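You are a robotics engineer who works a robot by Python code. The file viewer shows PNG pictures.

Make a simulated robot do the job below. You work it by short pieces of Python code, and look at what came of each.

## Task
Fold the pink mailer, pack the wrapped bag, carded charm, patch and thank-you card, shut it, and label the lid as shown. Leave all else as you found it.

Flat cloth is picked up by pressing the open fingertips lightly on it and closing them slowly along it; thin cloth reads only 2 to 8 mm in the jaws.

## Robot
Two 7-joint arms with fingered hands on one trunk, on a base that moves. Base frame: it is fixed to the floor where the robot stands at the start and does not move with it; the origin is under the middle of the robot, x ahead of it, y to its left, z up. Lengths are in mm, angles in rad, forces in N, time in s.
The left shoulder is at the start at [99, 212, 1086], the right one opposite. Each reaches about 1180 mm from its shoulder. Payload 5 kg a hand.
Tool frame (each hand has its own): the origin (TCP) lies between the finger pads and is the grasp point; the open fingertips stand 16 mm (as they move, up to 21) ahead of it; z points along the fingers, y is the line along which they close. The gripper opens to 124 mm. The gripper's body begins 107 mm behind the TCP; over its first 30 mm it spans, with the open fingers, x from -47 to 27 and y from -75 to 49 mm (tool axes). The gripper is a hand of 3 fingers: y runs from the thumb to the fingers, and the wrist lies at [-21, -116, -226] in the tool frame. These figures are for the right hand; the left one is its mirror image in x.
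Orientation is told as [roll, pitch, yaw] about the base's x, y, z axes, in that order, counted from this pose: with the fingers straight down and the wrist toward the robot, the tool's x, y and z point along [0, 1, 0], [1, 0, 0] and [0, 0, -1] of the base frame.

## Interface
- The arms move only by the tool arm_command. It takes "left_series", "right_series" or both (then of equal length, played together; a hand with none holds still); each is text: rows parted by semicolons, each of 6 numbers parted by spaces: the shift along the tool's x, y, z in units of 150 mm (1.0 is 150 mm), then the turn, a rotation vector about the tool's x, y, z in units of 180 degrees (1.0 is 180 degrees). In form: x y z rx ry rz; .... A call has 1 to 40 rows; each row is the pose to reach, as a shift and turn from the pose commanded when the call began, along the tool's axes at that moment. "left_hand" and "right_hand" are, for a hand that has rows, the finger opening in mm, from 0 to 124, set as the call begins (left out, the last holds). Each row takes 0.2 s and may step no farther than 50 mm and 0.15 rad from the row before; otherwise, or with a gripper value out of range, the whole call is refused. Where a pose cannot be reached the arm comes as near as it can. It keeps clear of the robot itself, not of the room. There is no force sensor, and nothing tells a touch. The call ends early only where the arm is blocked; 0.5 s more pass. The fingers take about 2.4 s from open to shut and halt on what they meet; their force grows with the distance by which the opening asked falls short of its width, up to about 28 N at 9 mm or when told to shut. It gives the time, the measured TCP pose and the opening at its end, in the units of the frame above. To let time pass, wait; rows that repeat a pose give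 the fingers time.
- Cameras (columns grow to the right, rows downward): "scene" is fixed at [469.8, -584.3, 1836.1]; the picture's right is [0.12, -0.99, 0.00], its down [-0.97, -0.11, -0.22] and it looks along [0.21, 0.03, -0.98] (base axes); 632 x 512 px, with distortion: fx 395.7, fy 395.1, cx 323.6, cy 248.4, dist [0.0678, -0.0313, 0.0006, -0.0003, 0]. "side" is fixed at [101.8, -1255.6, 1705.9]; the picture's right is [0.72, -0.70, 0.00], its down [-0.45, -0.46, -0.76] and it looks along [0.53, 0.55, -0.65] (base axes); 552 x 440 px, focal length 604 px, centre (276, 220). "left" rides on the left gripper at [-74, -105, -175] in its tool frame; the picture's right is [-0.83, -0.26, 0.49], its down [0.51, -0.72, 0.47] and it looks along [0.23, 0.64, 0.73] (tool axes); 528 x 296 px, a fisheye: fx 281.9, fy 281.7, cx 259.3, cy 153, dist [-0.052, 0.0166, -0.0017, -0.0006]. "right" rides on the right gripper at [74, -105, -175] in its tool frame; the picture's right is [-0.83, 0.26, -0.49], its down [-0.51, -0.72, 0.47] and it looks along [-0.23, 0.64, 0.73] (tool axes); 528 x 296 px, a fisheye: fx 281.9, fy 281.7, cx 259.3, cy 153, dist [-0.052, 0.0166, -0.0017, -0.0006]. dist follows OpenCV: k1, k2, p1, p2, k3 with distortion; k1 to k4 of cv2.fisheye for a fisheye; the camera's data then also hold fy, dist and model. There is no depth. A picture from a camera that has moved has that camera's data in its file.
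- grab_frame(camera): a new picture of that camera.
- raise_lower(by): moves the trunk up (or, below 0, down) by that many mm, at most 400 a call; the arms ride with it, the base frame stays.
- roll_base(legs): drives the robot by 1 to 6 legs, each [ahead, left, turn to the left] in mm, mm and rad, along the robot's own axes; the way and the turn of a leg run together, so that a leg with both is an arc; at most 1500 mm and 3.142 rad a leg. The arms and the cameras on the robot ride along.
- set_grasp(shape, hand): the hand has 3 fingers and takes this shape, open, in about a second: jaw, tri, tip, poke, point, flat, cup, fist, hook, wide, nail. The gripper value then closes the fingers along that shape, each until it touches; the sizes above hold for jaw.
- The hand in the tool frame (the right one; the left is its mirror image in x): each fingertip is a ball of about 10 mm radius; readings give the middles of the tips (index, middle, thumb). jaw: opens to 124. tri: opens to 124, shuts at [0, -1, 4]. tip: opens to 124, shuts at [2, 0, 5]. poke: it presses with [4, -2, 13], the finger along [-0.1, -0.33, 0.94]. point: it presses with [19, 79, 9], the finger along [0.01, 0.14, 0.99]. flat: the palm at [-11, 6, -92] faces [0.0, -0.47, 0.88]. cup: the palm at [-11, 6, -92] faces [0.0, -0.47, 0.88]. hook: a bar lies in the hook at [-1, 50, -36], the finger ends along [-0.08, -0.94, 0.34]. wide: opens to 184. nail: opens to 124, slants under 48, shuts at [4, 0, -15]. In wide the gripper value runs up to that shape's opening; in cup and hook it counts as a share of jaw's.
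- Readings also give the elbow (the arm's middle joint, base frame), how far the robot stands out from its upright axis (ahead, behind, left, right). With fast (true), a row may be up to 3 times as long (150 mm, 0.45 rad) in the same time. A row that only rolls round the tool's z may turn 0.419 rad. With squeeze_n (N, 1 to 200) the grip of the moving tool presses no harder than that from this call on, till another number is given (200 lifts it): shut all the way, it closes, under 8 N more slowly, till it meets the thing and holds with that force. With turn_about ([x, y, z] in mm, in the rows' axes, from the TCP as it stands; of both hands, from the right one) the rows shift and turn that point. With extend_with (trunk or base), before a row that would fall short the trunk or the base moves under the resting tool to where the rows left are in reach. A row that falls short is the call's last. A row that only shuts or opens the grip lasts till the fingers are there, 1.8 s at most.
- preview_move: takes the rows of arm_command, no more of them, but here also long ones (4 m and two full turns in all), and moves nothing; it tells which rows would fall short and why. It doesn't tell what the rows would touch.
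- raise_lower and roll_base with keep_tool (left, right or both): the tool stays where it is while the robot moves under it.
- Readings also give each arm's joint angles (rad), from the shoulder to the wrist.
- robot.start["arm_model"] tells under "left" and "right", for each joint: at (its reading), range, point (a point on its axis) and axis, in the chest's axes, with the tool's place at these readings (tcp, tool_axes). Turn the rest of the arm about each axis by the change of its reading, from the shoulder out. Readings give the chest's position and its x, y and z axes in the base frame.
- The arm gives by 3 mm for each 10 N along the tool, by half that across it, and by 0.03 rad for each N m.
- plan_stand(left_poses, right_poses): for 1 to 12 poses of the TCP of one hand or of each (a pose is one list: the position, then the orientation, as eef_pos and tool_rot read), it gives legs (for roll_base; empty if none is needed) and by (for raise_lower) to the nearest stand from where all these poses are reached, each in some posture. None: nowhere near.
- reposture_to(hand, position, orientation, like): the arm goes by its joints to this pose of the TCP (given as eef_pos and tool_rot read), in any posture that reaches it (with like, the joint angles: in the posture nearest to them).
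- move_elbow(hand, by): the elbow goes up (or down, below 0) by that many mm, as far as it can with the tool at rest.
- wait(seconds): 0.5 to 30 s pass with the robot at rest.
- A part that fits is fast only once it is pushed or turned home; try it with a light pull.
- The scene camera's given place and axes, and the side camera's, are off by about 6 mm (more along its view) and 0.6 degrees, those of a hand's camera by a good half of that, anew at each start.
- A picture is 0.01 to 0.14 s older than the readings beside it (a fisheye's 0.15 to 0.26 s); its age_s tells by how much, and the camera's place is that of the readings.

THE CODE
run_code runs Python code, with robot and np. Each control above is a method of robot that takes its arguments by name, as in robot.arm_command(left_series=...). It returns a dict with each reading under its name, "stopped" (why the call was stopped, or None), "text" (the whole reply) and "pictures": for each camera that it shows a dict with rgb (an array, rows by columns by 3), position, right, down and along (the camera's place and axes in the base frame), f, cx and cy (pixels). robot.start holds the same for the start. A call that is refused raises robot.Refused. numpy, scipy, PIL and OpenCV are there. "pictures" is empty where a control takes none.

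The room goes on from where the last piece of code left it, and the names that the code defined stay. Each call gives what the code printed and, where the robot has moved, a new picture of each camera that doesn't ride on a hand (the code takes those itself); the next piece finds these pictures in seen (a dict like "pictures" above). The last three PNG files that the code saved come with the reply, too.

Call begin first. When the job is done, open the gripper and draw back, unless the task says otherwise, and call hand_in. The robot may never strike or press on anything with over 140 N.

Request:
begin()

```text
The code runs in /workdir/runs/start0.
clock: 0.0
left_eef_pos: [661.3, -18.2, 987.2]
left_tool_rot: [0.001, 0.001, 0.0]
left_width: 123.5
left_shape: jaw
left_fingertips: [[-8.8, 71.1, 3.0], [15.9, 70.8, 5.5], [0.0, -71.8, 2.1]]
left_joint angles: [1.951, 0.442, -0.997, 2.131, 0.895, -2.011, 1.293]
left_elbow: [536.5, 390.0, 994.4]
right_eef_pos: [391.2, -569.8, 1004.4]
right_tool_rot: [0.002, -0.001, 0.001]
right_width: 123.5
right_shape: jaw
right_fingertips: [[9.2, 71.1, 3.5], [-15.7, 72.1, 4.5], [0.4, -71.9, 1.7]]
right_joint angles: [1.517, 2.436, -0.962, 2.299, 2.066, -0.682, -0.056]
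right_elbow: [-156.4, -544.9, 1322.1]
trunk travel left (down, up): [-275.0, 288.0]
robot x, y, heading: [2.0, 1.6, 0.0]
stands out: [757.0, 297.0, 477.0, 665.0]
chest position: [83.0, -1.6, 1098.2]
chest axes: [[0.8074, 0.0, -0.59], [0.0, 1.0, 0.0], [0.59, 0.0, 0.8074]]
at 0 s; pictures: scene, side
```

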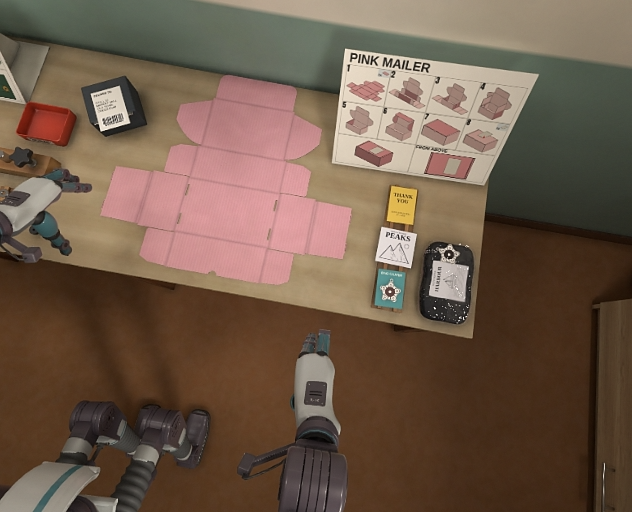

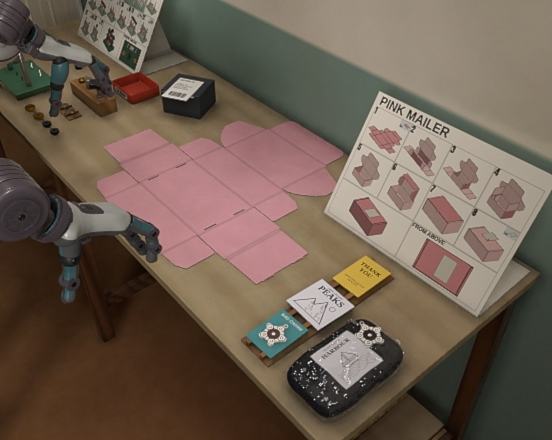

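```python
import numpy as np, cv2, json
from PIL import Image
print(robot.start.keys())
for k,v in robot.start.items():
    if k not in('pictures','text'): print(k, v)
print(robot.start['text'])
for c,p in robot.start['pictures'].items():
    print(c,{k:v for k,v in p.items() if k!='rgb'})
def up(rgb,box,s,name):
    x0,y0,x1,y1=box
    im=cv2.resize(rgb[y0:y1,x0:x1],None,fx=s,fy=s,interpolation=cv2.INTER_CUBIC)
    Image.fromarray(im).save(name)
P=robot.start['pictures']
up(P['scene']['rgb'],(320,40,550,200),5,'a.png')
up(P['side']['rgb'],(315,80,545,325),5,'b.png')
up(P['scene']['rgb'],(70,60,360,300),4,'c.png')
```

```text
dict_keys(['stopped', 'text', 'clock', 'left_eef_pos', 'left_tool_rot', 'left_width', 'left_shape', 'left_fingertips', 'left_joint angles', 'left_elbow', 'right_eef_pos', 'right_tool_rot', 'right_width', 'right_shape', 'right_fingertips', 'right_joint angles', 'right_elbow', 'trunk travel left (down, up)', 'robot x, y, heading', 'stands out', 'chest position', 'chest axes', 'pictures', 'arm_model'])
stopped None
clock 0.0
left_eef_pos [661.3, -18.2, 987.2]
left_tool_rot [0.001, 0.001, 0.0]
left_width 123.5
left_shape jaw
left_fingertips [[-8.8, 71.1, 3.0], [15.9, 70.8, 5.5], [0.0, -71.8, 2.1]]
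left_joint angles [1.951, 0.442, -0.997, 2.131, 0.895, -2.011, 1.293]
left_elbow [536.5, 390.0, 994.4]
right_eef_pos [391.2, -569.8, 1004.4]
right_tool_rot [0.002, -0.001, 0.001]
right_width 123.5
right_shape jaw
right_fingertips [[9.2, 71.1, 3.5], [-15.7, 72.1, 4.5], [0.4, -71.9, 1.7]]
right_joint angles [1.517, 2.436, -0.962, 2.299, 2.066, -0.682, -0.056]
right_elbow [-156.4, -544.9, 1322.1]
trunk travel left (down, up) [-275.0, 288.0]
robot x, y, heading [2.0, 1.6, 0.0]
stands out [757.0, 297.0, 477.0, 665.0]
chest position [83.0, -1.6, 1098.2]
chest axes [[0.8074, 0.0, -0.59], [0.0, 1.0, 0.0], [0.59, 0.0, 0.8074]]
arm_model {'left': {'at': [1.95163, 0.44192, -0.99728, 2.13175, 0.89466, -2.0101, 1.29311], 'range': [[-1.15192, 2.96706], [-0.40143, 2.56563], [-2.56563, 2.56563], [0.03491, 2.51327], [-2.86234, 2.86234], [-2.00713, 2.00713], [-3.00197, 3.00197]], 'point': [[20.0, 127.9, 0.0], [20.0, 211.7, 0.0], [140.4, 273.1, 48.2], [426.2, 389.0, 183.6], [406.9, 264.5, 257.0], [306.4, 3.1, 365.3], [359.0, 3.2, 349.4]], 'axis': [[0.0, -1.0, 0.0], [-0.3717, 0.0, 0.9284], [-0.8392, -0.4277, -0.336], [0.5276, -0.4904, -0.6936], [0.3348, 0.8705, -0.3608], [-0.2787, -0.2743, -0.9204], [-0.9571, -0.0003, 0.2899]], 'slides': [False, False, False, False, False, False, False], 'tcp': [532.9, -18.1, 251.5], 'tool_axes': [[-0.0003, 1.0, -0.0001], [0.8075, 0.0003, 0.5899], [0.5899, 0.0001, -0.8075]]}, 'right': {'at': [1.51582, 2.43578, -0.9608, 2.2986, 2.06647, -0.68207, -0.05603], 'range': [[-1.15192, 2.96706], [-0.40143, 2.56563], [-2.56563, 2.56563], [0.03491, 2.51327], [-2.86234, 2.86234], [-2.00713, 2.00713], [-3.00197, 3.00197]], 'point': [[20.0, -128.0, 0.0], [20.0, -211.7, 0.0], [-89.1, -304.8, 6.0], [-323.4, -544.5, 39.5], [-199.5, -581.6, 106.9], [78.3, -591.9, 220.3], [131.0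, -591.9, 204.3]], 'axis': [[0.0, -1.0, 0.0], [-0.0549, 0.0, -0.9985], [-0.7599, -0.6487, 0.0418], [-0.326, 0.436, 0.8388], [0.9254, -0.0343, 0.3775], [-0.015, -0.9984, -0.054], [0.9571, 0.0013, -0.2898]], 'slides': [False, False, False, False, False, False, False], 'tcp': [304.9, -570.3, 106.5], 'tool_axes': [[-0.0012, 1.0, 0.0004], [0.8074, 0.0007, 0.59], [0.59, 0.0011, -0.8074]]}}
clock: 0.0
left_eef_pos: [661.3, -18.2, 987.2]
left_tool_rot: [0.001, 0.001, 0.0]
left_width: 123.5
left_shape: jaw
left_fingertips: [[-8.8, 71.1, 3.0], [15.9, 70.8, 5.5], [0.0, -71.8, 2.1]]
left_joint angles: [1.951, 0.442, -0.997, 2.131, 0.895, -2.011, 1.293]
left_elbow: [536.5, 390.0, 994.4]
right_eef_pos: [391.2, -569.8, 1004.4]
right_tool_rot: [0.002, -0.001, 0.001]
right_width: 123.5
right_shape: jaw
right_fingertips: [[9.2, 71.1, 3.5], [-15.7, 72.1, 4.5], [0.4, -71.9, 1.7]]
right_joint angles: [1.517, 2.436, -0.962, 2.299, 2.066, -0.682, -0.056]
right_elbow: [-156.4, -544.9, 1322.1]
trunk travel left (down, up): [-275.0, 288.0]
robot x, y, heading: [2.0, 1.6, 0.0]
stands out: [757.0, 297.0, 477.0, 665.0]
chest position: [83.0, -1.6, 1098.2]
chest axes: [[0.8074, 0.0, -0.59], [0.0, 1.0, 0.0], [0.59, 0.0, 0.8074]]
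scene {'position': array([ 469.8, -584.3, 1836.1]), 'right': array([ 0.1175, -0.9931,  0.    ]), 'down': array([-0.9698, -0.1147, -0.2151]), 'along': array([ 0.2136,  0.0253, -0.9766]), 'f': 395.7, 'cx': 323.6, 'cy': 248.4, 'fy': 395.1, 'dist': array([ 0.0678, -0.0313,  0.0006, -0.0003,  0.    ]), 'model': 'radial', 'age_s': 0.023}
right {'position': array([ 287.2, -495.4, 1178.8]), 'right': array([ 0.2639, -0.8304,  0.4908]), 'down': array([-0.7208, -0.5079, -0.4717]), 'along': array([ 0.641 , -0.2293, -0.7325]), 'f': 281.9, 'cx': 259.3, 'cy': 153.0, 'fy': 281.7, 'dist': array([-0.052 ,  0.0166, -0.0017, -0.0006]), 'model': 'fisheye', 'age_s': 0.216}
left {'position': array([ 556.2,  -91.8, 1160.9]), 'right': array([-0.2618, -0.8299, -0.4927]), 'down': array([-0.7215,  0.5074, -0.4711]), 'along': array([ 0.6409,  0.2322, -0.7317]), 'f': 281.9, 'cx': 259.3, 'cy': 153.0, 'fy': 281.7, 'dist': array([-0.052 ,  0.0166, -0.0017, -0.0006]), 'model': 'fisheye', 'age_s': 0.208}
side {'position': array([  101.8, -1255.6,  1705.9]), 'right': array([ 0.7165, -0.6976,  0.    ]), 'down': array([-0.4523, -0.4645, -0.7614]), 'along': array([ 0.5311,  0.5455, -0.6483]), 'f': 604.4, 'cx': 276.0, 'cy': 220.0, 'age_s': 0.046}
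at 0 s; pictures: a.png, b.png, c.png
```

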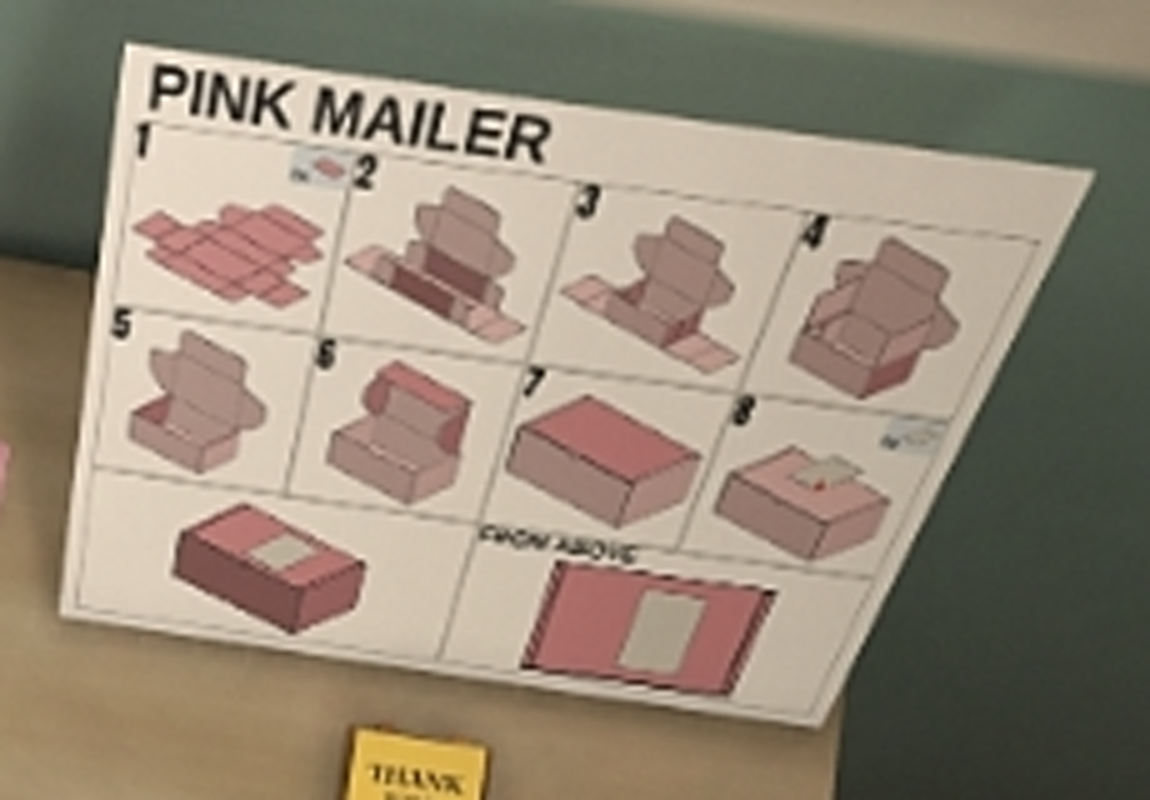

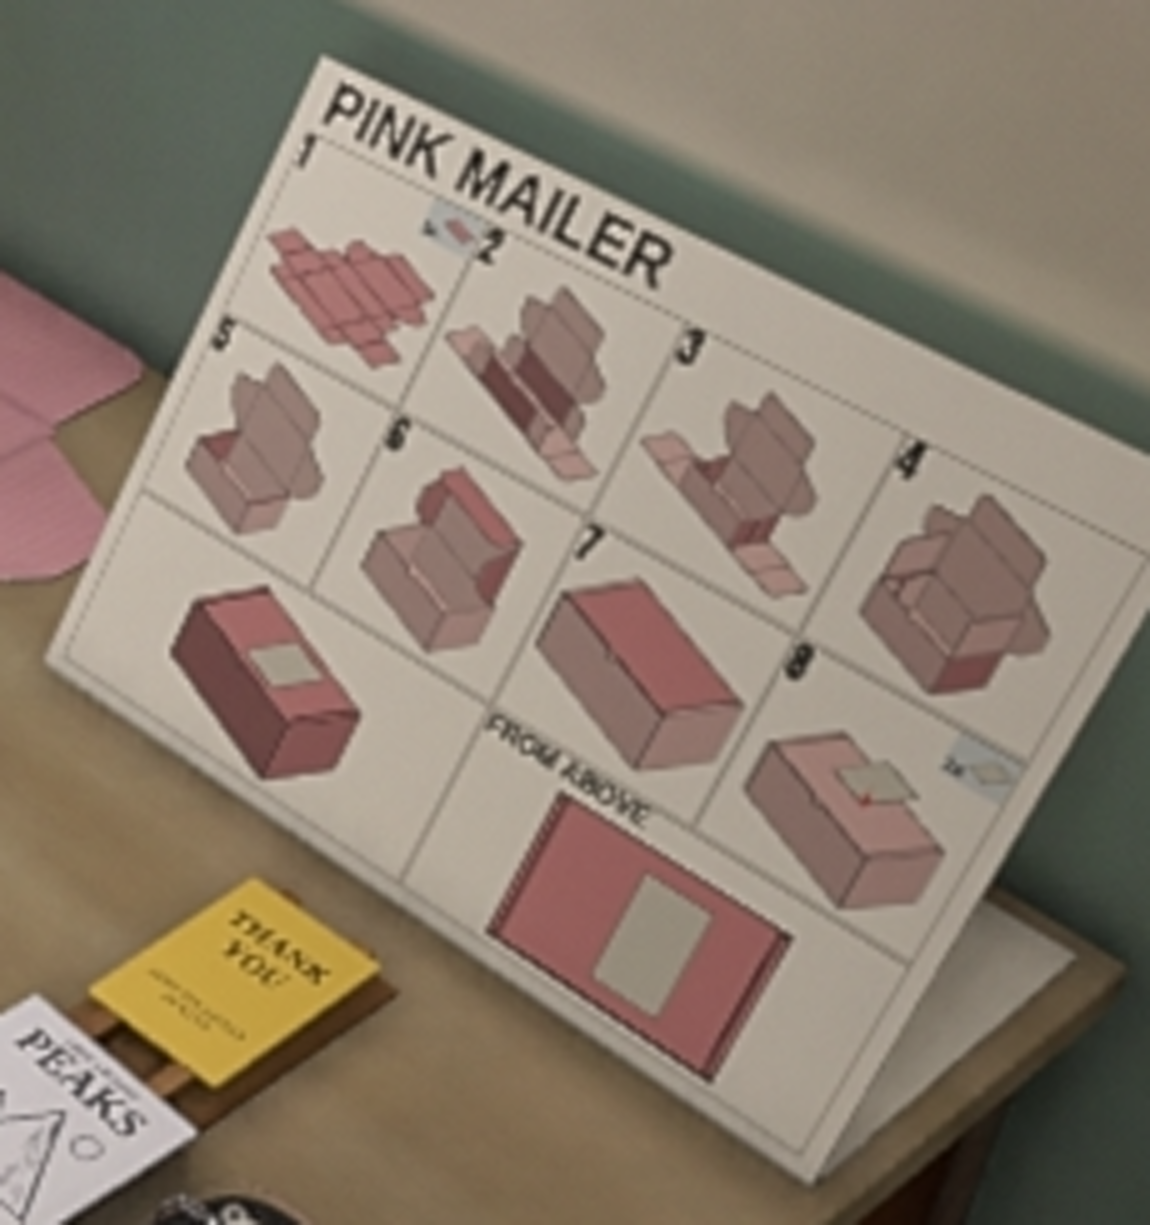

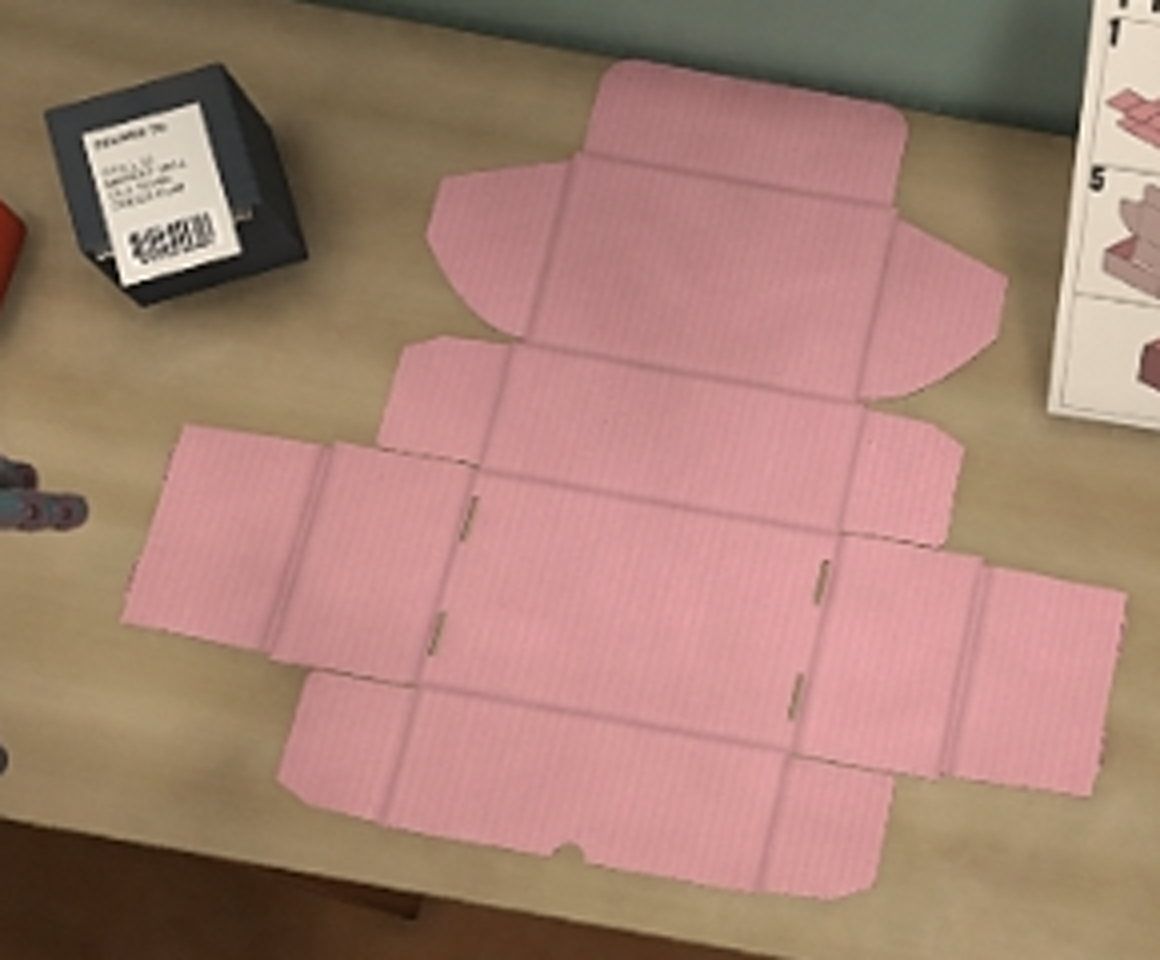

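```python
from scipy.spatial.transform import Rotation as Rot
from scipy.optimize import least_squares
np.set_printoptions(precision=1,suppress=True,linewidth=150)
def camR(p): 
    R=np.array([p['right'],p['down'],p['along']],float)
    u,s,vt=np.linalg.svd(R); return u@vt
def Kof(p): return np.array([[p['f'],0,p['cx']],[0,p.get('fy',p['f']),p['cy']],[0,0,1.]])
def proj(p,X):
    X=np.atleast_2d(np.array(X,float)); Xc=(X-p['position'])@camR(p).T
    m=p.get('model')
    if m=='fisheye':
        r=np.hypot(Xc[:,0],Xc[:,1])+1e-12; th=np.arctan2(r,Xc[:,2]); d=p['dist']
        td=th*(1+d[0]*th**2+d[1]*th**4+d[2]*th**6+d[3]*th**8)
        return np.c_[p['f']*td*Xc[:,0]/r+p['cx'],p['fy']*td*Xc[:,1]/r+p['cy']]
    d=np.array(p.get('dist',np.zeros(5)),float)
    uv,_=cv2.projectPoints(Xc.reshape(-1,1,3),np.zeros(3),np.zeros(3),Kof(p),d)
    return uv.reshape(-1,2)
def ray(p,uv):
    uv=np.array(uv,float).reshape(-1,1,2); m=p.get('model')
    if m=='fisheye':
        x=(uv[:,0,0]-p['cx'])/p['f']; y=(uv[:,0,1]-p['cy'])/p['fy']; td=np.hypot(x,y)+1e-12; th=td.copy(); d=p['dist']
        for i in range(20): th=td/(1+d[0]*th**2+d[1]*th**4+d[2]*th**6+d[3]*th**8)
        v=np.c_[np.sin(th)*x/td,np.sin(th)*y/td,np.cos(th)]
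    else:
        n=cv2.undistortPoints(uv,Kof(p),np.array(p.get('dist',np.zeros(5)),float)).reshape(-1,2)
        v=np.c_[n,np.ones(len(n))]
    v=v@camR(p); return v/np.linalg.norm(v,axis=1)[:,None]
def onz(p,uv,z):
    v=ray(p,uv); t=(z-p['position'][2])/v[:,2]; return (p['position']+v*t[:,None]).squeeze()
def tri(obs):
    A=np.zeros((3,3));b=np.zeros(3);L=[]
    for p,uv in obs:
        v=ray(p,uv)[0];M=np.eye(3)-np.outer(v,v);A+=M;b+=M@p['position'];L.append((M,p['position']))
    X=np.linalg.solve(A,b); return X,[round(float(np.linalg.norm(M@(X-c))),1) for M,c in L]
def crop(p,box,s,name,pts=None,grid=20):
    rgb=p['rgb'] if isinstance(p,dict) else p
    x0,y0,x1,y1=box
    im=cv2.resize(np.ascontiguousarray(rgb[y0:y1,x0:x1]),None,fx=s,fy=s,interpolation=cv2.INTER_CUBIC)
    if grid:
        for x in range((x0//grid+1)*grid,x1,grid):
            X=int((x-x0+.5)*s); cv2.line(im,(X,0),(X,8),(255,255,0),1); cv2.putText(im,str(x),(X-12,20),0,.4,(255,255,0),1)
        for y in range((y0//grid+1)*grid,y1,grid):
            Y=int((y-y0+.5)*s); cv2.line(im,(0,Y),(8,Y),(255,255,0),1); cv2.putText(im,str(y),(10,Y+4),0,.4,(255,255,0),1)
    if pts is not None:
        for u,v in np.atleast_2d(pts):
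            cv2.circle(im,(int((u-x0+.5)*s),int((v-y0+.5)*s)),3,(0,255,0),1)
    if name: Image.fromarray(im).save(name)
    return im
crop(P['side'],(90,110,350,295),5,'a.png')
crop(P['right'],(0,0,528,296),2.5,'b.png')
crop(P['left'],(0,0,528,296),2.5,'c.png')
```

```text
at 0 s; pictures: a.png, b.png, c.png
```

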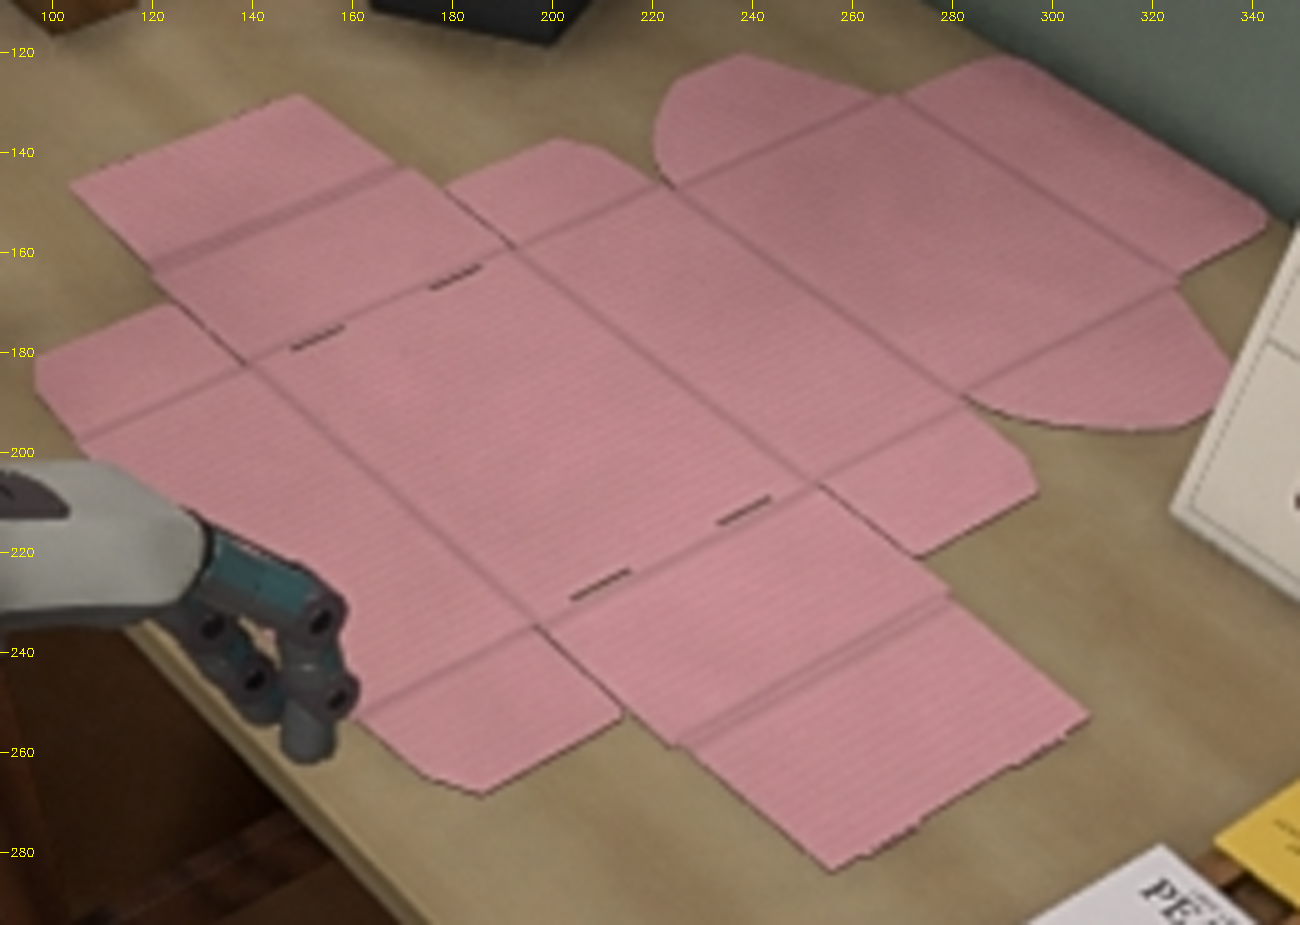

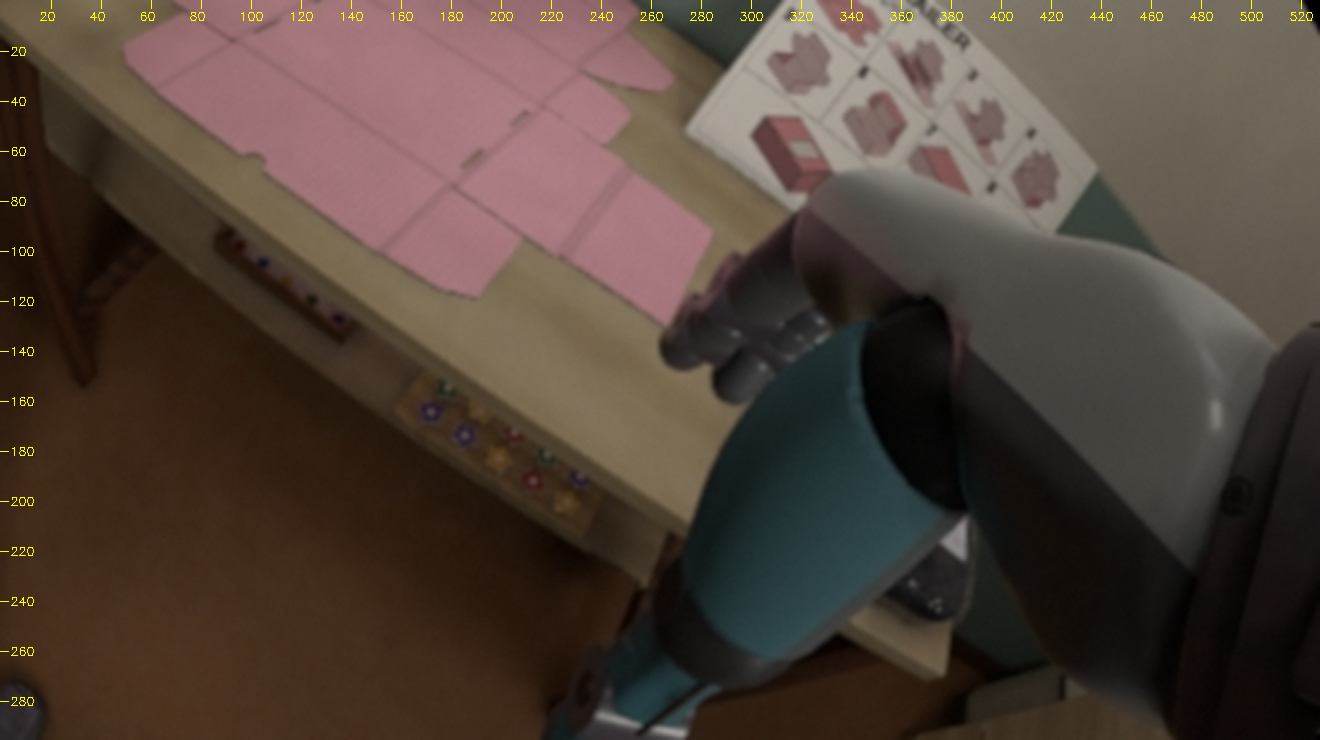

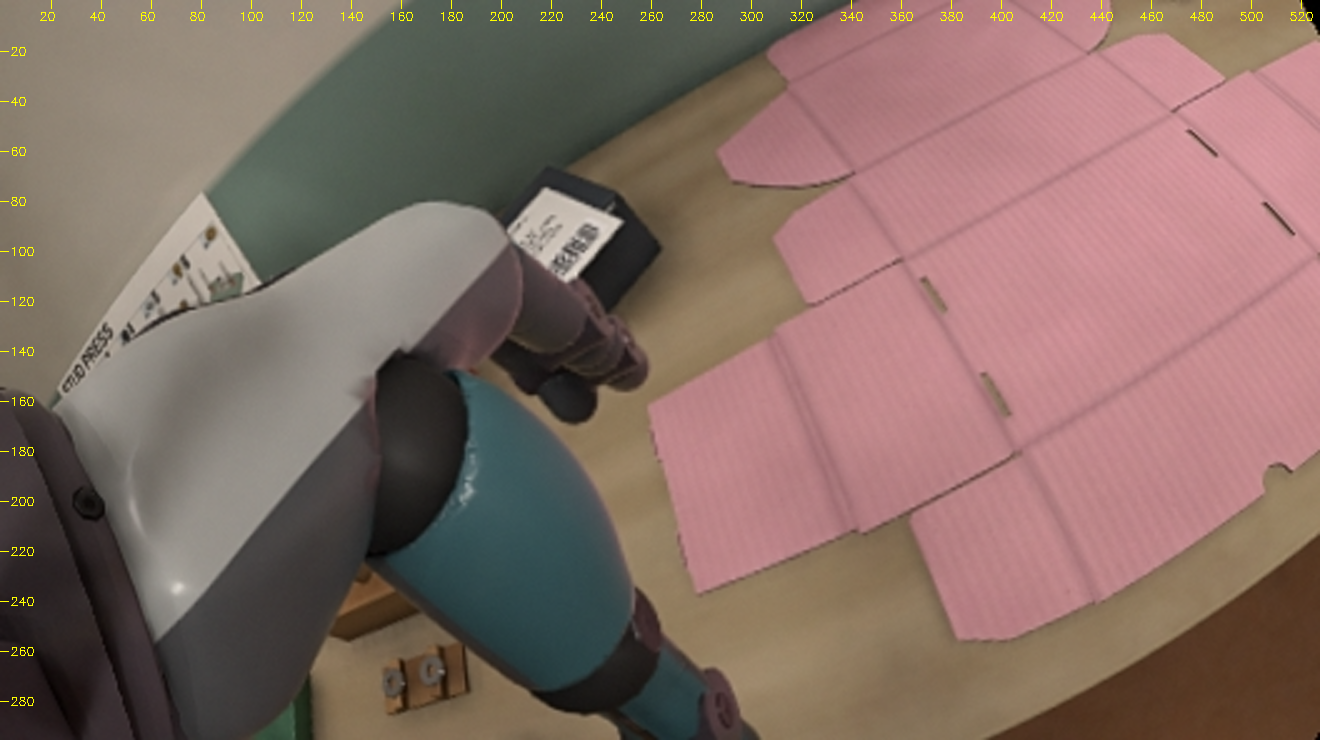

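```python
def c2(xy,o,s): return (o[0]+xy[0]/s-.5,o[1]+xy[1]/s-.5)
sc=dict(FL=(417,686),FR=(795,755),BL=(478,466),BR=(840,533),KL=(520,341),KR=(862,403),TL=(580,153),TR=(893,208),LB=(185,425),LF=(123,622),RB=(1127,593),RF=(1090,797))
sd=dict(FL=(247,364),FR=(537,626),BL=(516,248),BR=(817,484),KL=(672,189),KR=(963,397),TL=(892,96),TR=(1178,282),LB=(300,94),LF=(70,186),RB=(1090,714),RF=(832,871))
lf=dict(FL=(1019,454),BL=(903,260),BR=(1172,111),FR=(1318,256),KL=(855,174),KR=(1093,52),LB=(648,408),LF=(698,592))
rt=dict(FL=(235,40),FR=(455,187),BR=(543,106),KR=(582,72),RB=(713,234),RF=(670,325))
for k in sc:
    o=[(P['scene'],c2(sc[k],(70,60),4)),(P['side'],c2(sd[k],(90,110),5))]
    a=tri(o)
    if k in lf:o.append((P['left'],c2(lf[k],(0,0),2.5)))
    if k in rt:o.append((P['right'],c2(rt[k],(0,0),2.5)))
    print(k,a,tri(o))
```

```text
FL (array([ 696.9, -154.6,  803.5]), [1.0, 1.0]) (array([ 694.2, -158.8,  808.1]), [2.6, 1.6, 4.8, 3.8])
FR (array([ 678. , -410.9,  805.3]), [0.4, 0.4]) (array([ 678. , -410.6,  804.7]), [0.7, 0.3, 3.7, 3.2])
BL (array([ 858. , -164.1,  800.1]), [1.3, 1.3]) (array([ 853.5, -168.3,  802.8]), [3.9, 2.9, 5.5])
BR (array([ 839.5, -418.3,  799.3]), [0.7, 0.7]) (array([ 836.6, -420.7,  803.2]), [2.2, 1.3, 3.9, 2.9])
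KL (array([ 955.7, -174.7,  796.6]), [1.5, 1.5]) (array([ 948.8, -181.8,  802.3]), [5.4, 2.7, 6.1])
KR (array([ 935.6, -420.3,  801.2]), [0.3, 0.3]) (array([ 931.8, -423.9,  803.5]), [3.9, 1.5, 5.3, 3.5])
TL (array([1104.1, -192.3,  798.7]), [0.9, 0.9]) (array([1104.1, -192.3,  798.7]), [0.9, 0.9])
TR (array([1092.1, -420.9,  793.1]), [0.5, 0.5]) (array([1092.1, -420.9,  793.1]), [0.5, 0.5])
LB (array([862.2,  36.6, 803. ]), [2.0, 2.0]) (array([858.6,  32.6, 803.6]), [4.0, 3.8, 6.4])
LF (array([718.3,  44. , 804.7]), [2.3, 2.3]) (array([714.6,  37.8, 809.2]), [4.0, 2.9, 4.0])
RB (array([ 818.2, -619. ,  799.9]), [0.7, 0.7]) (array([ 817.1, -620.1,  801.7]), [1.4, 0.9, 1.3])
RF (array([ 673.8, -609.3,  799.8]), [0.4, 0.4]) (array([ 673. , -610.7,  805.5]), [1.3, 3.0, 2.8])
at 0 s; pictures: none, as the robot has not moved
```

```python
S=P['scene']
for n,uv in dict(edgeL=(0,258),edgeM=(250,299),cornerR=(472,337),backL=(60,43),backM=(300,88),backR=(489,185),sheetL=(332,163),sheetR=(484,185)).items(): print(n,onz(S,uv,801))
for k in sc: print(k,onz(S,c2(sc[k],(70,60),4),803),onz(P['side'],c2(sd[k],(90,110),5),803))
R0=np.array([[0,1,0],[1,0,0],[0,0,-1.]]).T
def RT(r=0,p=0,y=0): return Rot.from_euler('xyz',[r,p,y]).as_matrix()@R0
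def RD(r=0,p=0,y=0): return RT(*np.radians([r,p,y]))
def rpy(R): return Rot.from_matrix(R@R0.T).as_euler('xyz')
def rot(ax,deg): 
    ax={'x':[1,0,0],'y':[0,1,0],'z':[0,0,1]}.get(ax) if isinstance(ax,str) else ax
    ax=np.array(ax,float); return Rot.from_rotvec(ax/np.linalg.norm(ax)*np.radians(deg)).as_matrix()
V=lambda *a: np.array(a,float)
last=dict(robot.start); CMD={}
def meas(h): return np.array(last[h+'_eef_pos'],float),RT(*last[h+'_tool_rot'])
def sync(hs=('left','right')):
    for h in hs: CMD[h]=meas(h)
sync()
def upd(r):
    global last
    last=dict(last); last.update(r); return r
def st():
    for h in('left','right'):
        p,R=meas(h); print(h,p,np.degrees(rpy(R)),'w',last[h+'_width'],last[h+'_shape'],'err',p-CMD[h][0],round(np.degrees(np.linalg.norm(Rot.from_matrix(R@CMD[h][1].T).as_rotvec())),1))
    print('t',last['clock'],'stopped',last['stopped'])
def interp(a,b,f):
    rv=Rot.from_matrix(a[1].T@b[1]).as_rotvec()
    return (a[0]+(b[0]-a[0])*f, a[1]@Rot.from_rotvec(rv*f).as_matrix())
def nsteps(a,b,ds,da):
    return max(1,int(np.ceil(max(np.linalg.norm(b[0]-a[0])/ds,np.linalg.norm(Rot.from_matrix(a[1].T@b[1]).as_rotvec())/da)-1e-6)))
def rows(base,poses):
    out=[]
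    for p,R in poses:
        t=base[1].T@(p-base[0])/150; rv=Rot.from_matrix(base[1].T@R).as_rotvec()/np.pi
        out.append(' '.join('%.5f'%x for x in np.r_[t,rv]))
    return '; '.join(out)
def dense(L,Rr,ds,da):
    W={h:w for h,w in(('left',L),('right',Rr)) if w is not None}
    for h in W:
        if isinstance(W[h],tuple): W[h]=[W[h]]
        W[h]=[(np.array(p,float),R) for p,R in W[h]]
    n=max(len(w) for w in W.values())
    cur={h:CMD[h] for h in W}; D={h:[] for h in W}
    for i in range(n):
        tg={h:W[h][min(i,len(W[h])-1)] for h in W}
        k=max(nsteps(cur[h],tg[h],ds,da) for h in W)
        for h in W:
            D[h]+=[interp(cur[h],tg[h],(j+1)/k) for j in range(k)]; cur[h]=tg[h]
    return D
def go(L=None,R=None,lh=None,rh=None,ds=35,da=0.12,hold=0,**kw):
    D=dense(L,R,ds,da)
    for h in D: D[h]+=[D[h][-1]]*hold
    n=len(list(D.values())[0]); i=0
    while i<n:
        m=min(40,n-i)
        # keep each call's turn under 170 deg
        for h in D:
            for j in range(m):
                if np.linalg.norm(Rot.from_matrix(CMD[h][1].T@D[h][i+j][1]).as_rotvec())>2.9: m=j;break
        a=dict(kw)
        for h in D: a[h+'_series']=rows(CMD[h],D[h][i:i+m])
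        if lh is not None: a['left_hand']=lh
        if rh is not None: a['right_hand']=rh
        r=upd(robot.arm_command(**a))
        for h in D: CMD[h]=D[h][i+m-1]
        if r['stopped']:
            print('STOPPED:',r['stopped']); print(r['text'][:600]); sync(list(D)); return False
        i+=m
    return True
def prev(L=None,R=None):
    D=dense(L,R,1e3,1.5); a={h+'_series':rows(CMD[h],D[h]) for h in D}
    r=robot.preview_move(**a); print(r['text']); return r
def snap(c):
    r=robot.grab_frame(camera=c); upd({k:v for k,v in r.items() if k not in('stopped',)}); return r['pictures'][c]
p=snap('right'); print(last['text'])
crop(S,(360,170,490,330),7,'a.png')
crop(P['side'],(230,240,420,430),6,'b.png')
crop(P['side'],(0,0,230,160),5,'c.png')
```

```text
edgeL [573.1 270.2 801. ]
edgeM [ 540.  -383.6  801. ]
cornerR [ 512.5 -956.5  801. ]
backL [1217.5  279.6  801. ]
backM [1163.6 -433.1  801. ]
backR [ 926.8 -987.2  801. ]
sheetL [ 942.9 -552.1  801. ]
sheetR [ 925.3 -973.9  801. ]
FL [ 696.2 -153.9  803. ] [ 698.1 -154.5  803. ]
FR [ 678.8 -410.7  803. ] [ 679.1 -408.6  803. ]
BL [ 855.7 -164.7  803. ] [ 856.8 -168.1  803. ]
BR [ 837.6 -418.5  803. ] [ 837.2 -421.9  803. ]
KL [ 951.3 -176.6  803. ] [ 951.2 -182.8  803. ]
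KR [ 934.5 -420.5  803. ] [ 934.3 -422.   803. ]
TL [1100.6 -193.5  803. ] [1100.4 -197.4  803. ]
TR [1085.7 -422.3  803. ] [1082.  -430.1  803. ]
LB [860.4  37.6 803. ] [864.   35.7 803. ]
LF [716.8  46.2 803. ] [721.3  45.1 803. ]
RB [ 817.8 -619.2  803. ] [ 815.1 -620.9  803. ]
RF [ 673.5 -609.4  803. ] [ 671.4 -611.5  803. ]
taken
at 0 s; pictures: a.png, b.png, c.png
```

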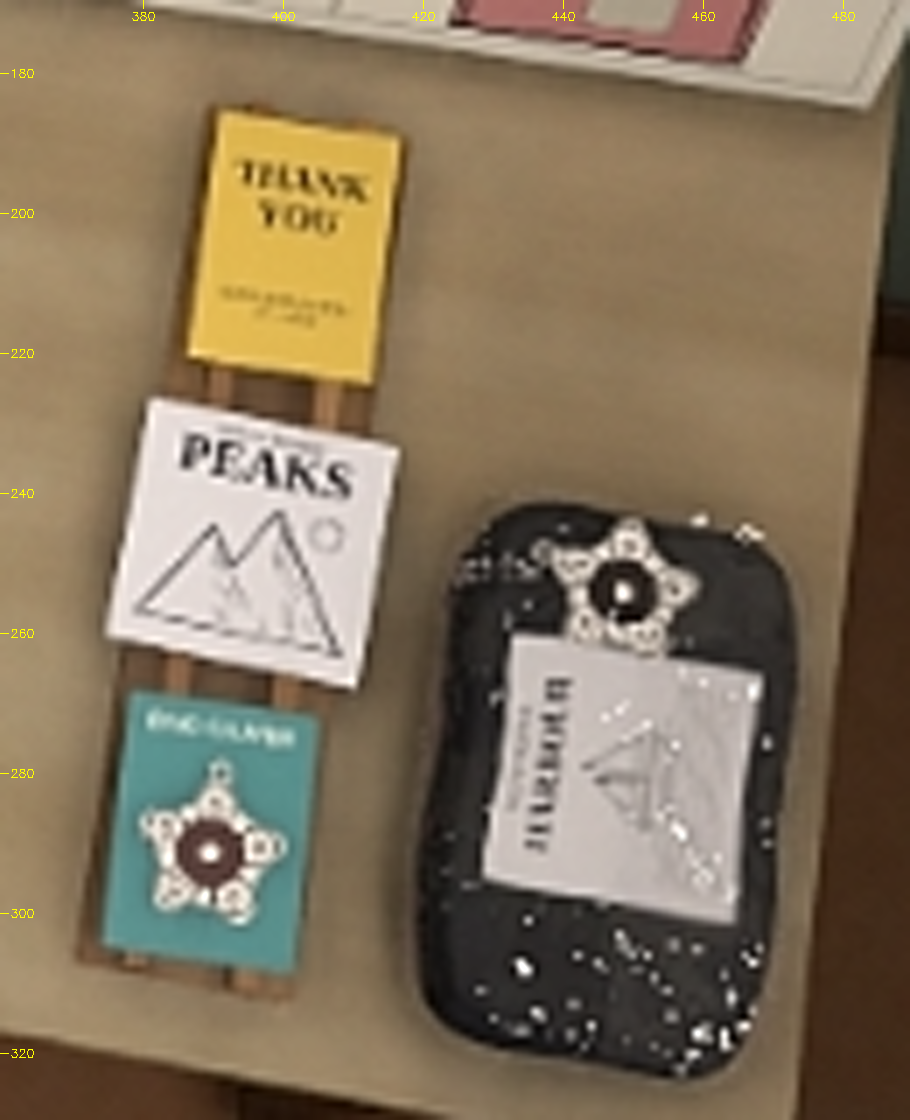

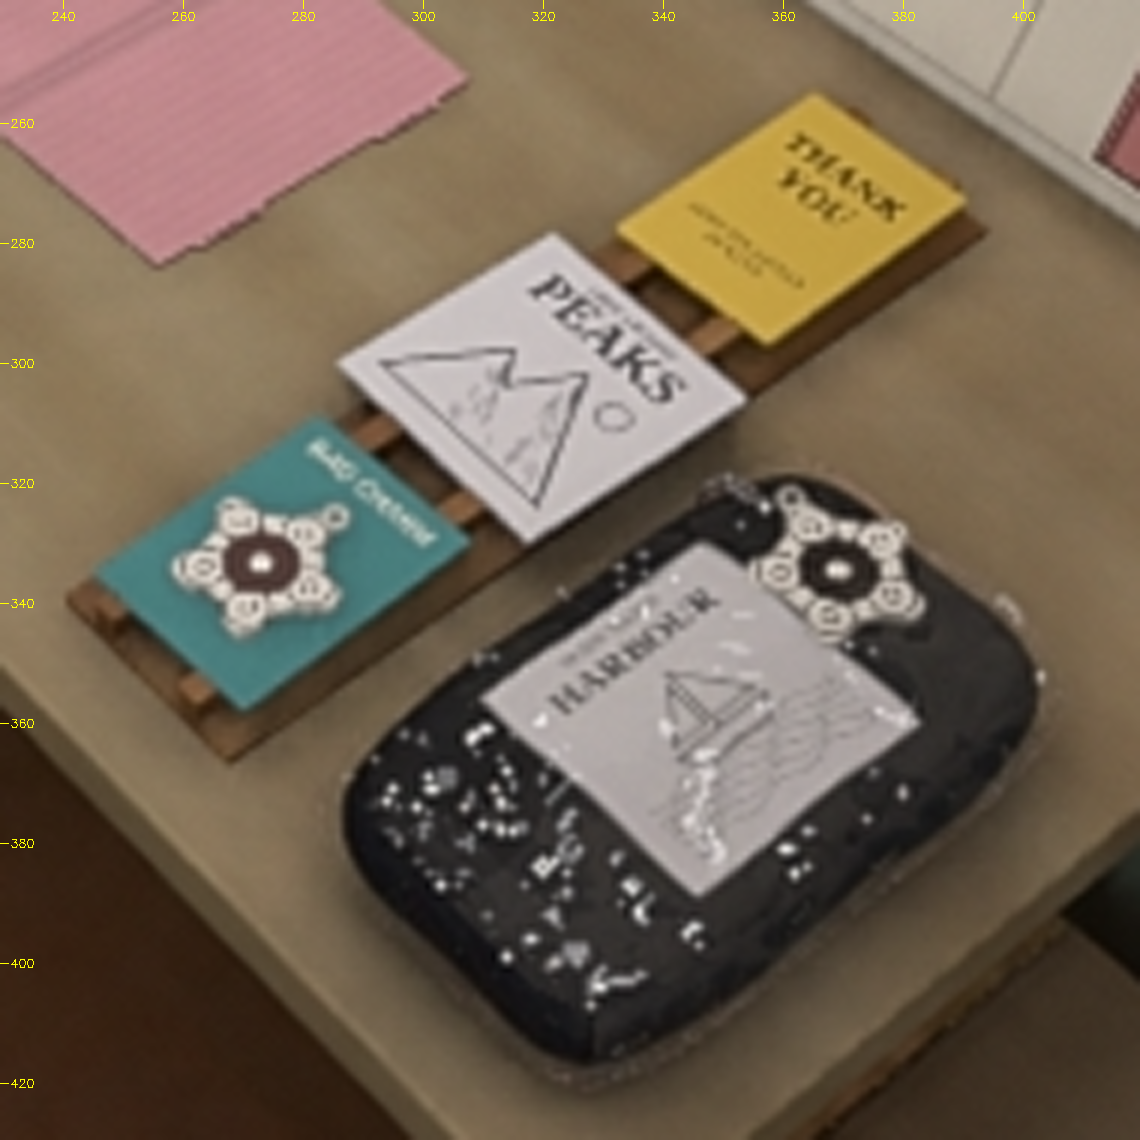

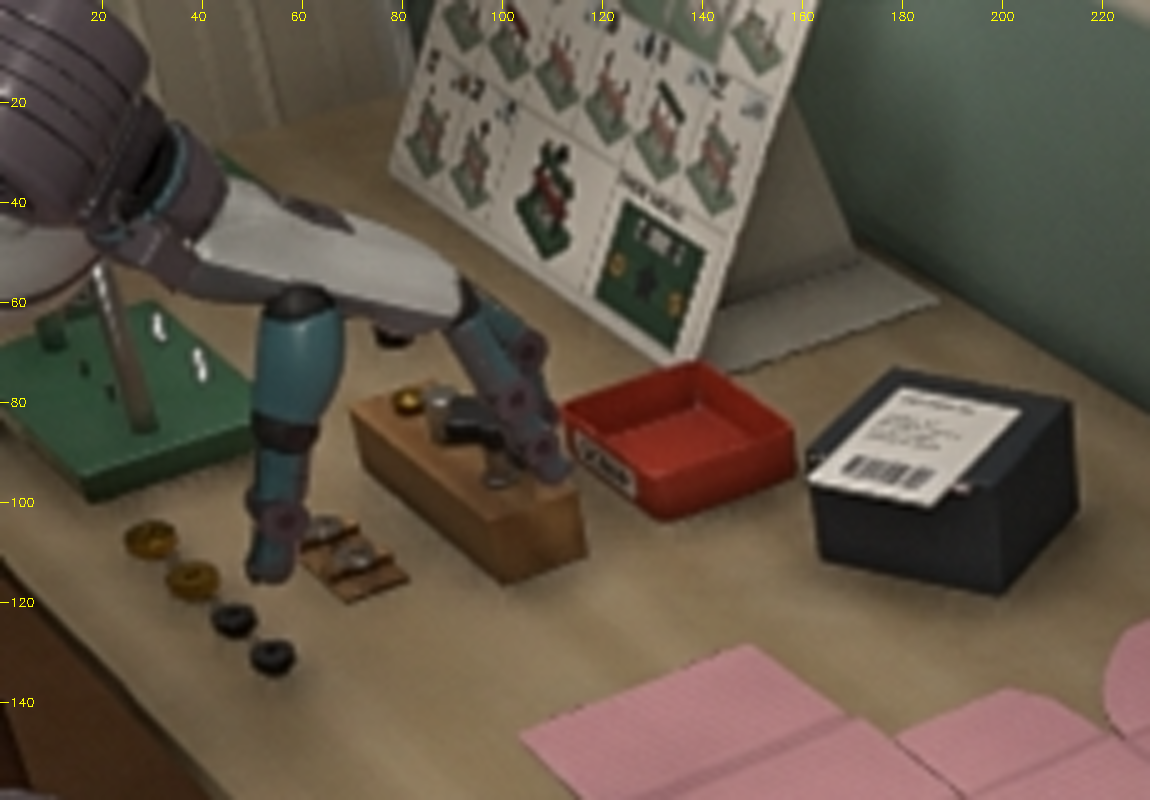

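```python
print('foot',onz(S,(200,412),60),'knee',onz(S,(160,405),450),onz(S,(95,402),450),'cab',onz(S,(595,310),900))
r=upd(robot.roll_base(legs=[[40,-240,-0.06]])); print(r['text']); sync()
```

```text
foot [ 106.8 -110.8   60. ] knee [193.8 -82.9 450. ] [181.6 124.7 450. ] cab [  604.3 -1193.6   900. ]
clock: 2.6
left_eef_pos: [691.6, -303.5, 986.8]
left_tool_rot: [0.001, -0.002, -0.06]
left_width: 123.5
left_shape: jaw
left_fingertips: [[-8.8, 71.1, 3.0], [15.9, 70.8, 5.5], [0.0, -71.8, 2.1]]
left_joint angles: [1.951, 0.442, -0.998, 2.131, 0.895, -2.011, 1.293]
left_elbow: [591.4, 111.2, 995.8]
right_eef_pos: [391.0, -839.0, 1002.8]
right_tool_rot: [0.004, 0.0, -0.057]
right_width: 123.9
right_shape: jaw
right_fingertips: [[9.2, 71.1, 3.5], [-15.7, 72.1, 4.5], [0.4, -71.9, 1.7]]
right_joint angles: [1.517, 2.435, -0.962, 2.299, 2.068, -0.682, -0.058]
right_elbow: [-154.7, -780.9, 1320.2]
trunk travel left (down, up): [-275.0, 288.0]
robot x, y, heading: [34.3, -243.9, -0.056]
stands out: [757.0, 297.0, 476.0, 666.0]
chest position: [114.7, -251.7, 1099.0]
chest axes: [[0.806, -0.047, -0.5901], [0.0591, 0.9983, 0.0012], [0.589, -0.0358, 0.8074]]
at 3 s; pictures: scene, side
```

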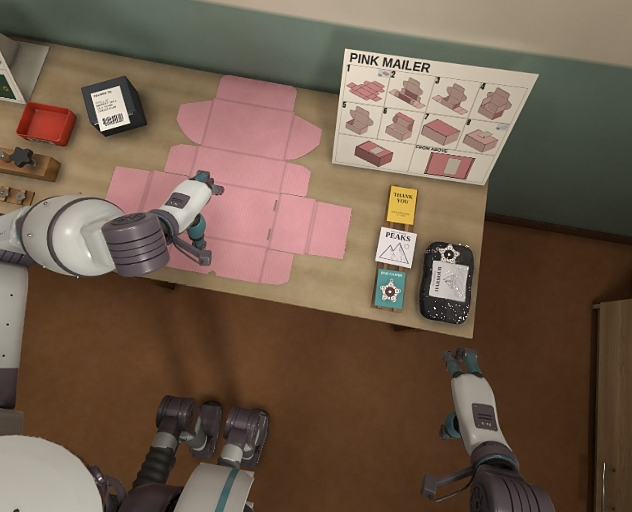

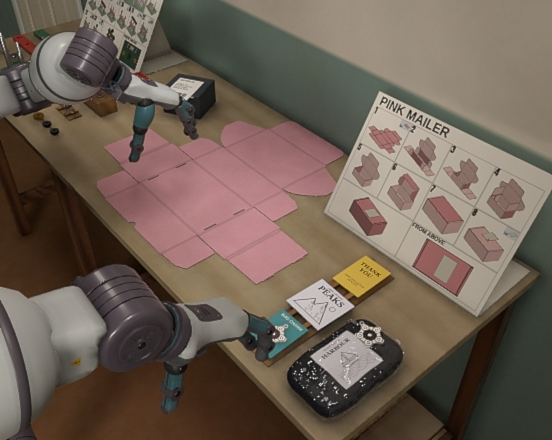

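```python
AM=robot.start['arm_model']
def chest(): 
    C=np.array(last['chest axes'],float).T; u,s,vt=np.linalg.svd(C); return np.array(last['chest position'],float),u@vt
def fk(h,q,ch=None):
    m=AM[h]; c,C=ch or chest(); R=np.eye(3); t=np.zeros(3); pts=[]; axs=[]
    for i in range(7):
        a=np.array(m['axis'][i]);a=a/np.linalg.norm(a); p=np.array(m['point'][i])
        pts.append(c+C@(R@p+t)); axs.append(C@R@a)
        Ri=cv2.Rodrigues(a*(q[i]-m['at'][i]))[0]
        t=R@(p-Ri@p)+t; R=R@Ri
    T=np.array(m['tool_axes']).T; u,s,vt=np.linalg.svd(T)
    return c+C@(R@np.array(m['tcp'])+t), C@R@(u@vt), np.array(pts), np.array(axs)
def ik(h,p,R,q0,ch=None,it=60):
    q=np.array(q0,float); rg=np.array(AM[h]['range']); ch=ch or chest()
    for k in range(it):
        P_,R_,pts,ax=fk(h,q,ch)
        e=np.r_[(p-P_)/300,cv2.Rodrigues(R@R_.T)[0].ravel()]
        if np.linalg.norm(e)<5e-4: return q,True
        J=np.vstack([np.cross(ax,P_-pts).T/300,ax.T])
        for _ in range(3):
            dq=J.T@np.linalg.solve(J@J.T+1e-3*np.eye(6),e)
            bad=((q<=rg[:,0]+1e-6)&(dq<0))|((q>=rg[:,1]-1e-6)&(dq>0))
            if not bad.any():break
            J[:,bad]=0
        dq*=min(1,0.4/(np.abs(dq).max()+1e-9)); q=np.clip(q+dq,rg[:,0],rg[:,1])
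    return q,False
def qnow(h): return np.array(last[h+'_joint angles'])
def sols(h,p,R,n=40,ch=None,seed=0):
    rg=np.array(AM[h]['range']); rs=np.random.RandomState(seed); out=[]
    for i in range(n):
        q,ok=ik(h,np.array(p,float),R,rg[:,0]+rs.rand(7)*(rg[:,1]-rg[:,0]) if i else qnow(h),ch)
        if ok: out.append((np.minimum(q-rg[:,0],rg[:,1]-q).min(),q,fk(h,q,ch)[2][3]))
    out.sort(key=lambda x:-x[0]); return out
def show(s,k=6):
    for m,q,e in s[:k]: print('  %.2f'%m,np.round(q,2).tolist(),e)
for h in('left','right'):
    a=fk(h,qnow(h)); print(a[0],meas(h)[0],a[2][3],last[h+'_elbow'],a[2][1],a[2][5],a[2][6])
show(sols('left',(720,-150,1000),RD(0,0,-45)),10)
print()
show(sols('right',(720,-450,1000),RD(0,0,45)),10)
```

```text
[ 691.3 -303.5  986.8] [ 691.6 -303.5  986.8] [589.3 110.  995.9] [591.4, 111.2, 995.8] [ 143.3  -41.3 1087.4] [ 577.4 -276.2 1212.6] [ 610.4 -277.9 1168.6]
[ 389.5 -838.6 1004. ] [ 391.  -839.  1002.8] [-155.  -781.7 1320.6] [-154.7, -780.9, 1320.2] [ 118.3 -464.  1086.9] [ 272.5 -854.1 1229.5] [ 305.6 -855.9 1185.5]
  0.43 [1.83, 0.85, -0.78, 2.08, 1.35, -1.53, 0.35] [483.9 282.5 991. ]
  0.41 [-0.38, 2.15, 1.22, 2.08, 1.66, -0.92, 0.39] [ 419.8  323.3 1231.6]
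  0.40 [-0.33, 2.17, 1.15, 2.08, 1.68, -0.89, 0.38] [ 415.7  320.3 1246.2]
  0.37 [-0.78, 2.13, 1.7, 2.08, 1.54, -1.15, 0.4] [ 445.5  328.  1136.9]
  0.26 [-0.65, 2.13, 1.55, 2.08, -1.57, 1.08, -2.74] [ 437.4  329.4 1166.6]
  0.24 [2.02, 0.95, -1.03, 2.08, -1.71, 1.37, -2.76] [ 468.1  309.9 1051.3]
  0.19 [0.06, 2.37, 0.63, 2.08, 1.95, -0.55, 0.26] [ 379.8  262.4 1373.8]
  0.17 [0.09, 2.4, 0.59, 2.08, 1.99, -0.52, 0.23] [ 376.6  254.1 1384.9]
  0.17 [0.09, 2.4, 0.59, 2.08, 1.99, -0.52, 0.23] [ 376.5  254.  1385. ]
  0.16 [1.6, 0.59, -0.41, 2.08, 1.17, -1.84, 0.25] [510.2 193.4 886.4]

  0.44 [-0.71, 2.11, 1.6, 2.0, 1.68, -1.09, 0.15] [ 362.3 -872.4 1149.3]
  0.42 [-0.35, 2.14, 1.15, 2.0, 1.82, -0.88, 0.11] [ 341.9 -862.2 1234.3]
  0.42 [-0.74, 2.11, 1.63, 2.0, 1.67, -1.1, 0.15] [ 363.6 -872.3 1144.3]
  0.26 [-0.01, 2.3, 0.69, 2.0, 2.1, -0.62, -0.05] [ 321.3 -817.  1340.7]
  0.25 [0.0, 2.31, 0.67, 2.0, 2.11, -0.61, -0.06] [ 320.5 -813.9 1345.6]
  0.18 [1.6, 0.61, -0.38, 2.0, 1.24, -1.82, 0.07] [ 450.  -746.6  886.2]
  0.07 [0.15, 2.49, 0.42, 2.0, 2.49, -0.45, -0.35] [ 311.4 -754.4 1416.5]
  0.04 [1.55, 0.47, -0.25, 2.0, 1.14, -1.97, 0.01] [ 467.  -695.   851.8]
  0.04 [0.17, 2.53, 0.38, 2.0, -0.54, 0.42, 2.7] [ 310.3 -740.5 1428.9]
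  0.03 [0.08, 2.39, 0.54, 2.0, -0.87, 0.53, 2.97] [ 315.4 -788.3 1380.5]
at 3 s; pictures: none, as the robot has not moved
```

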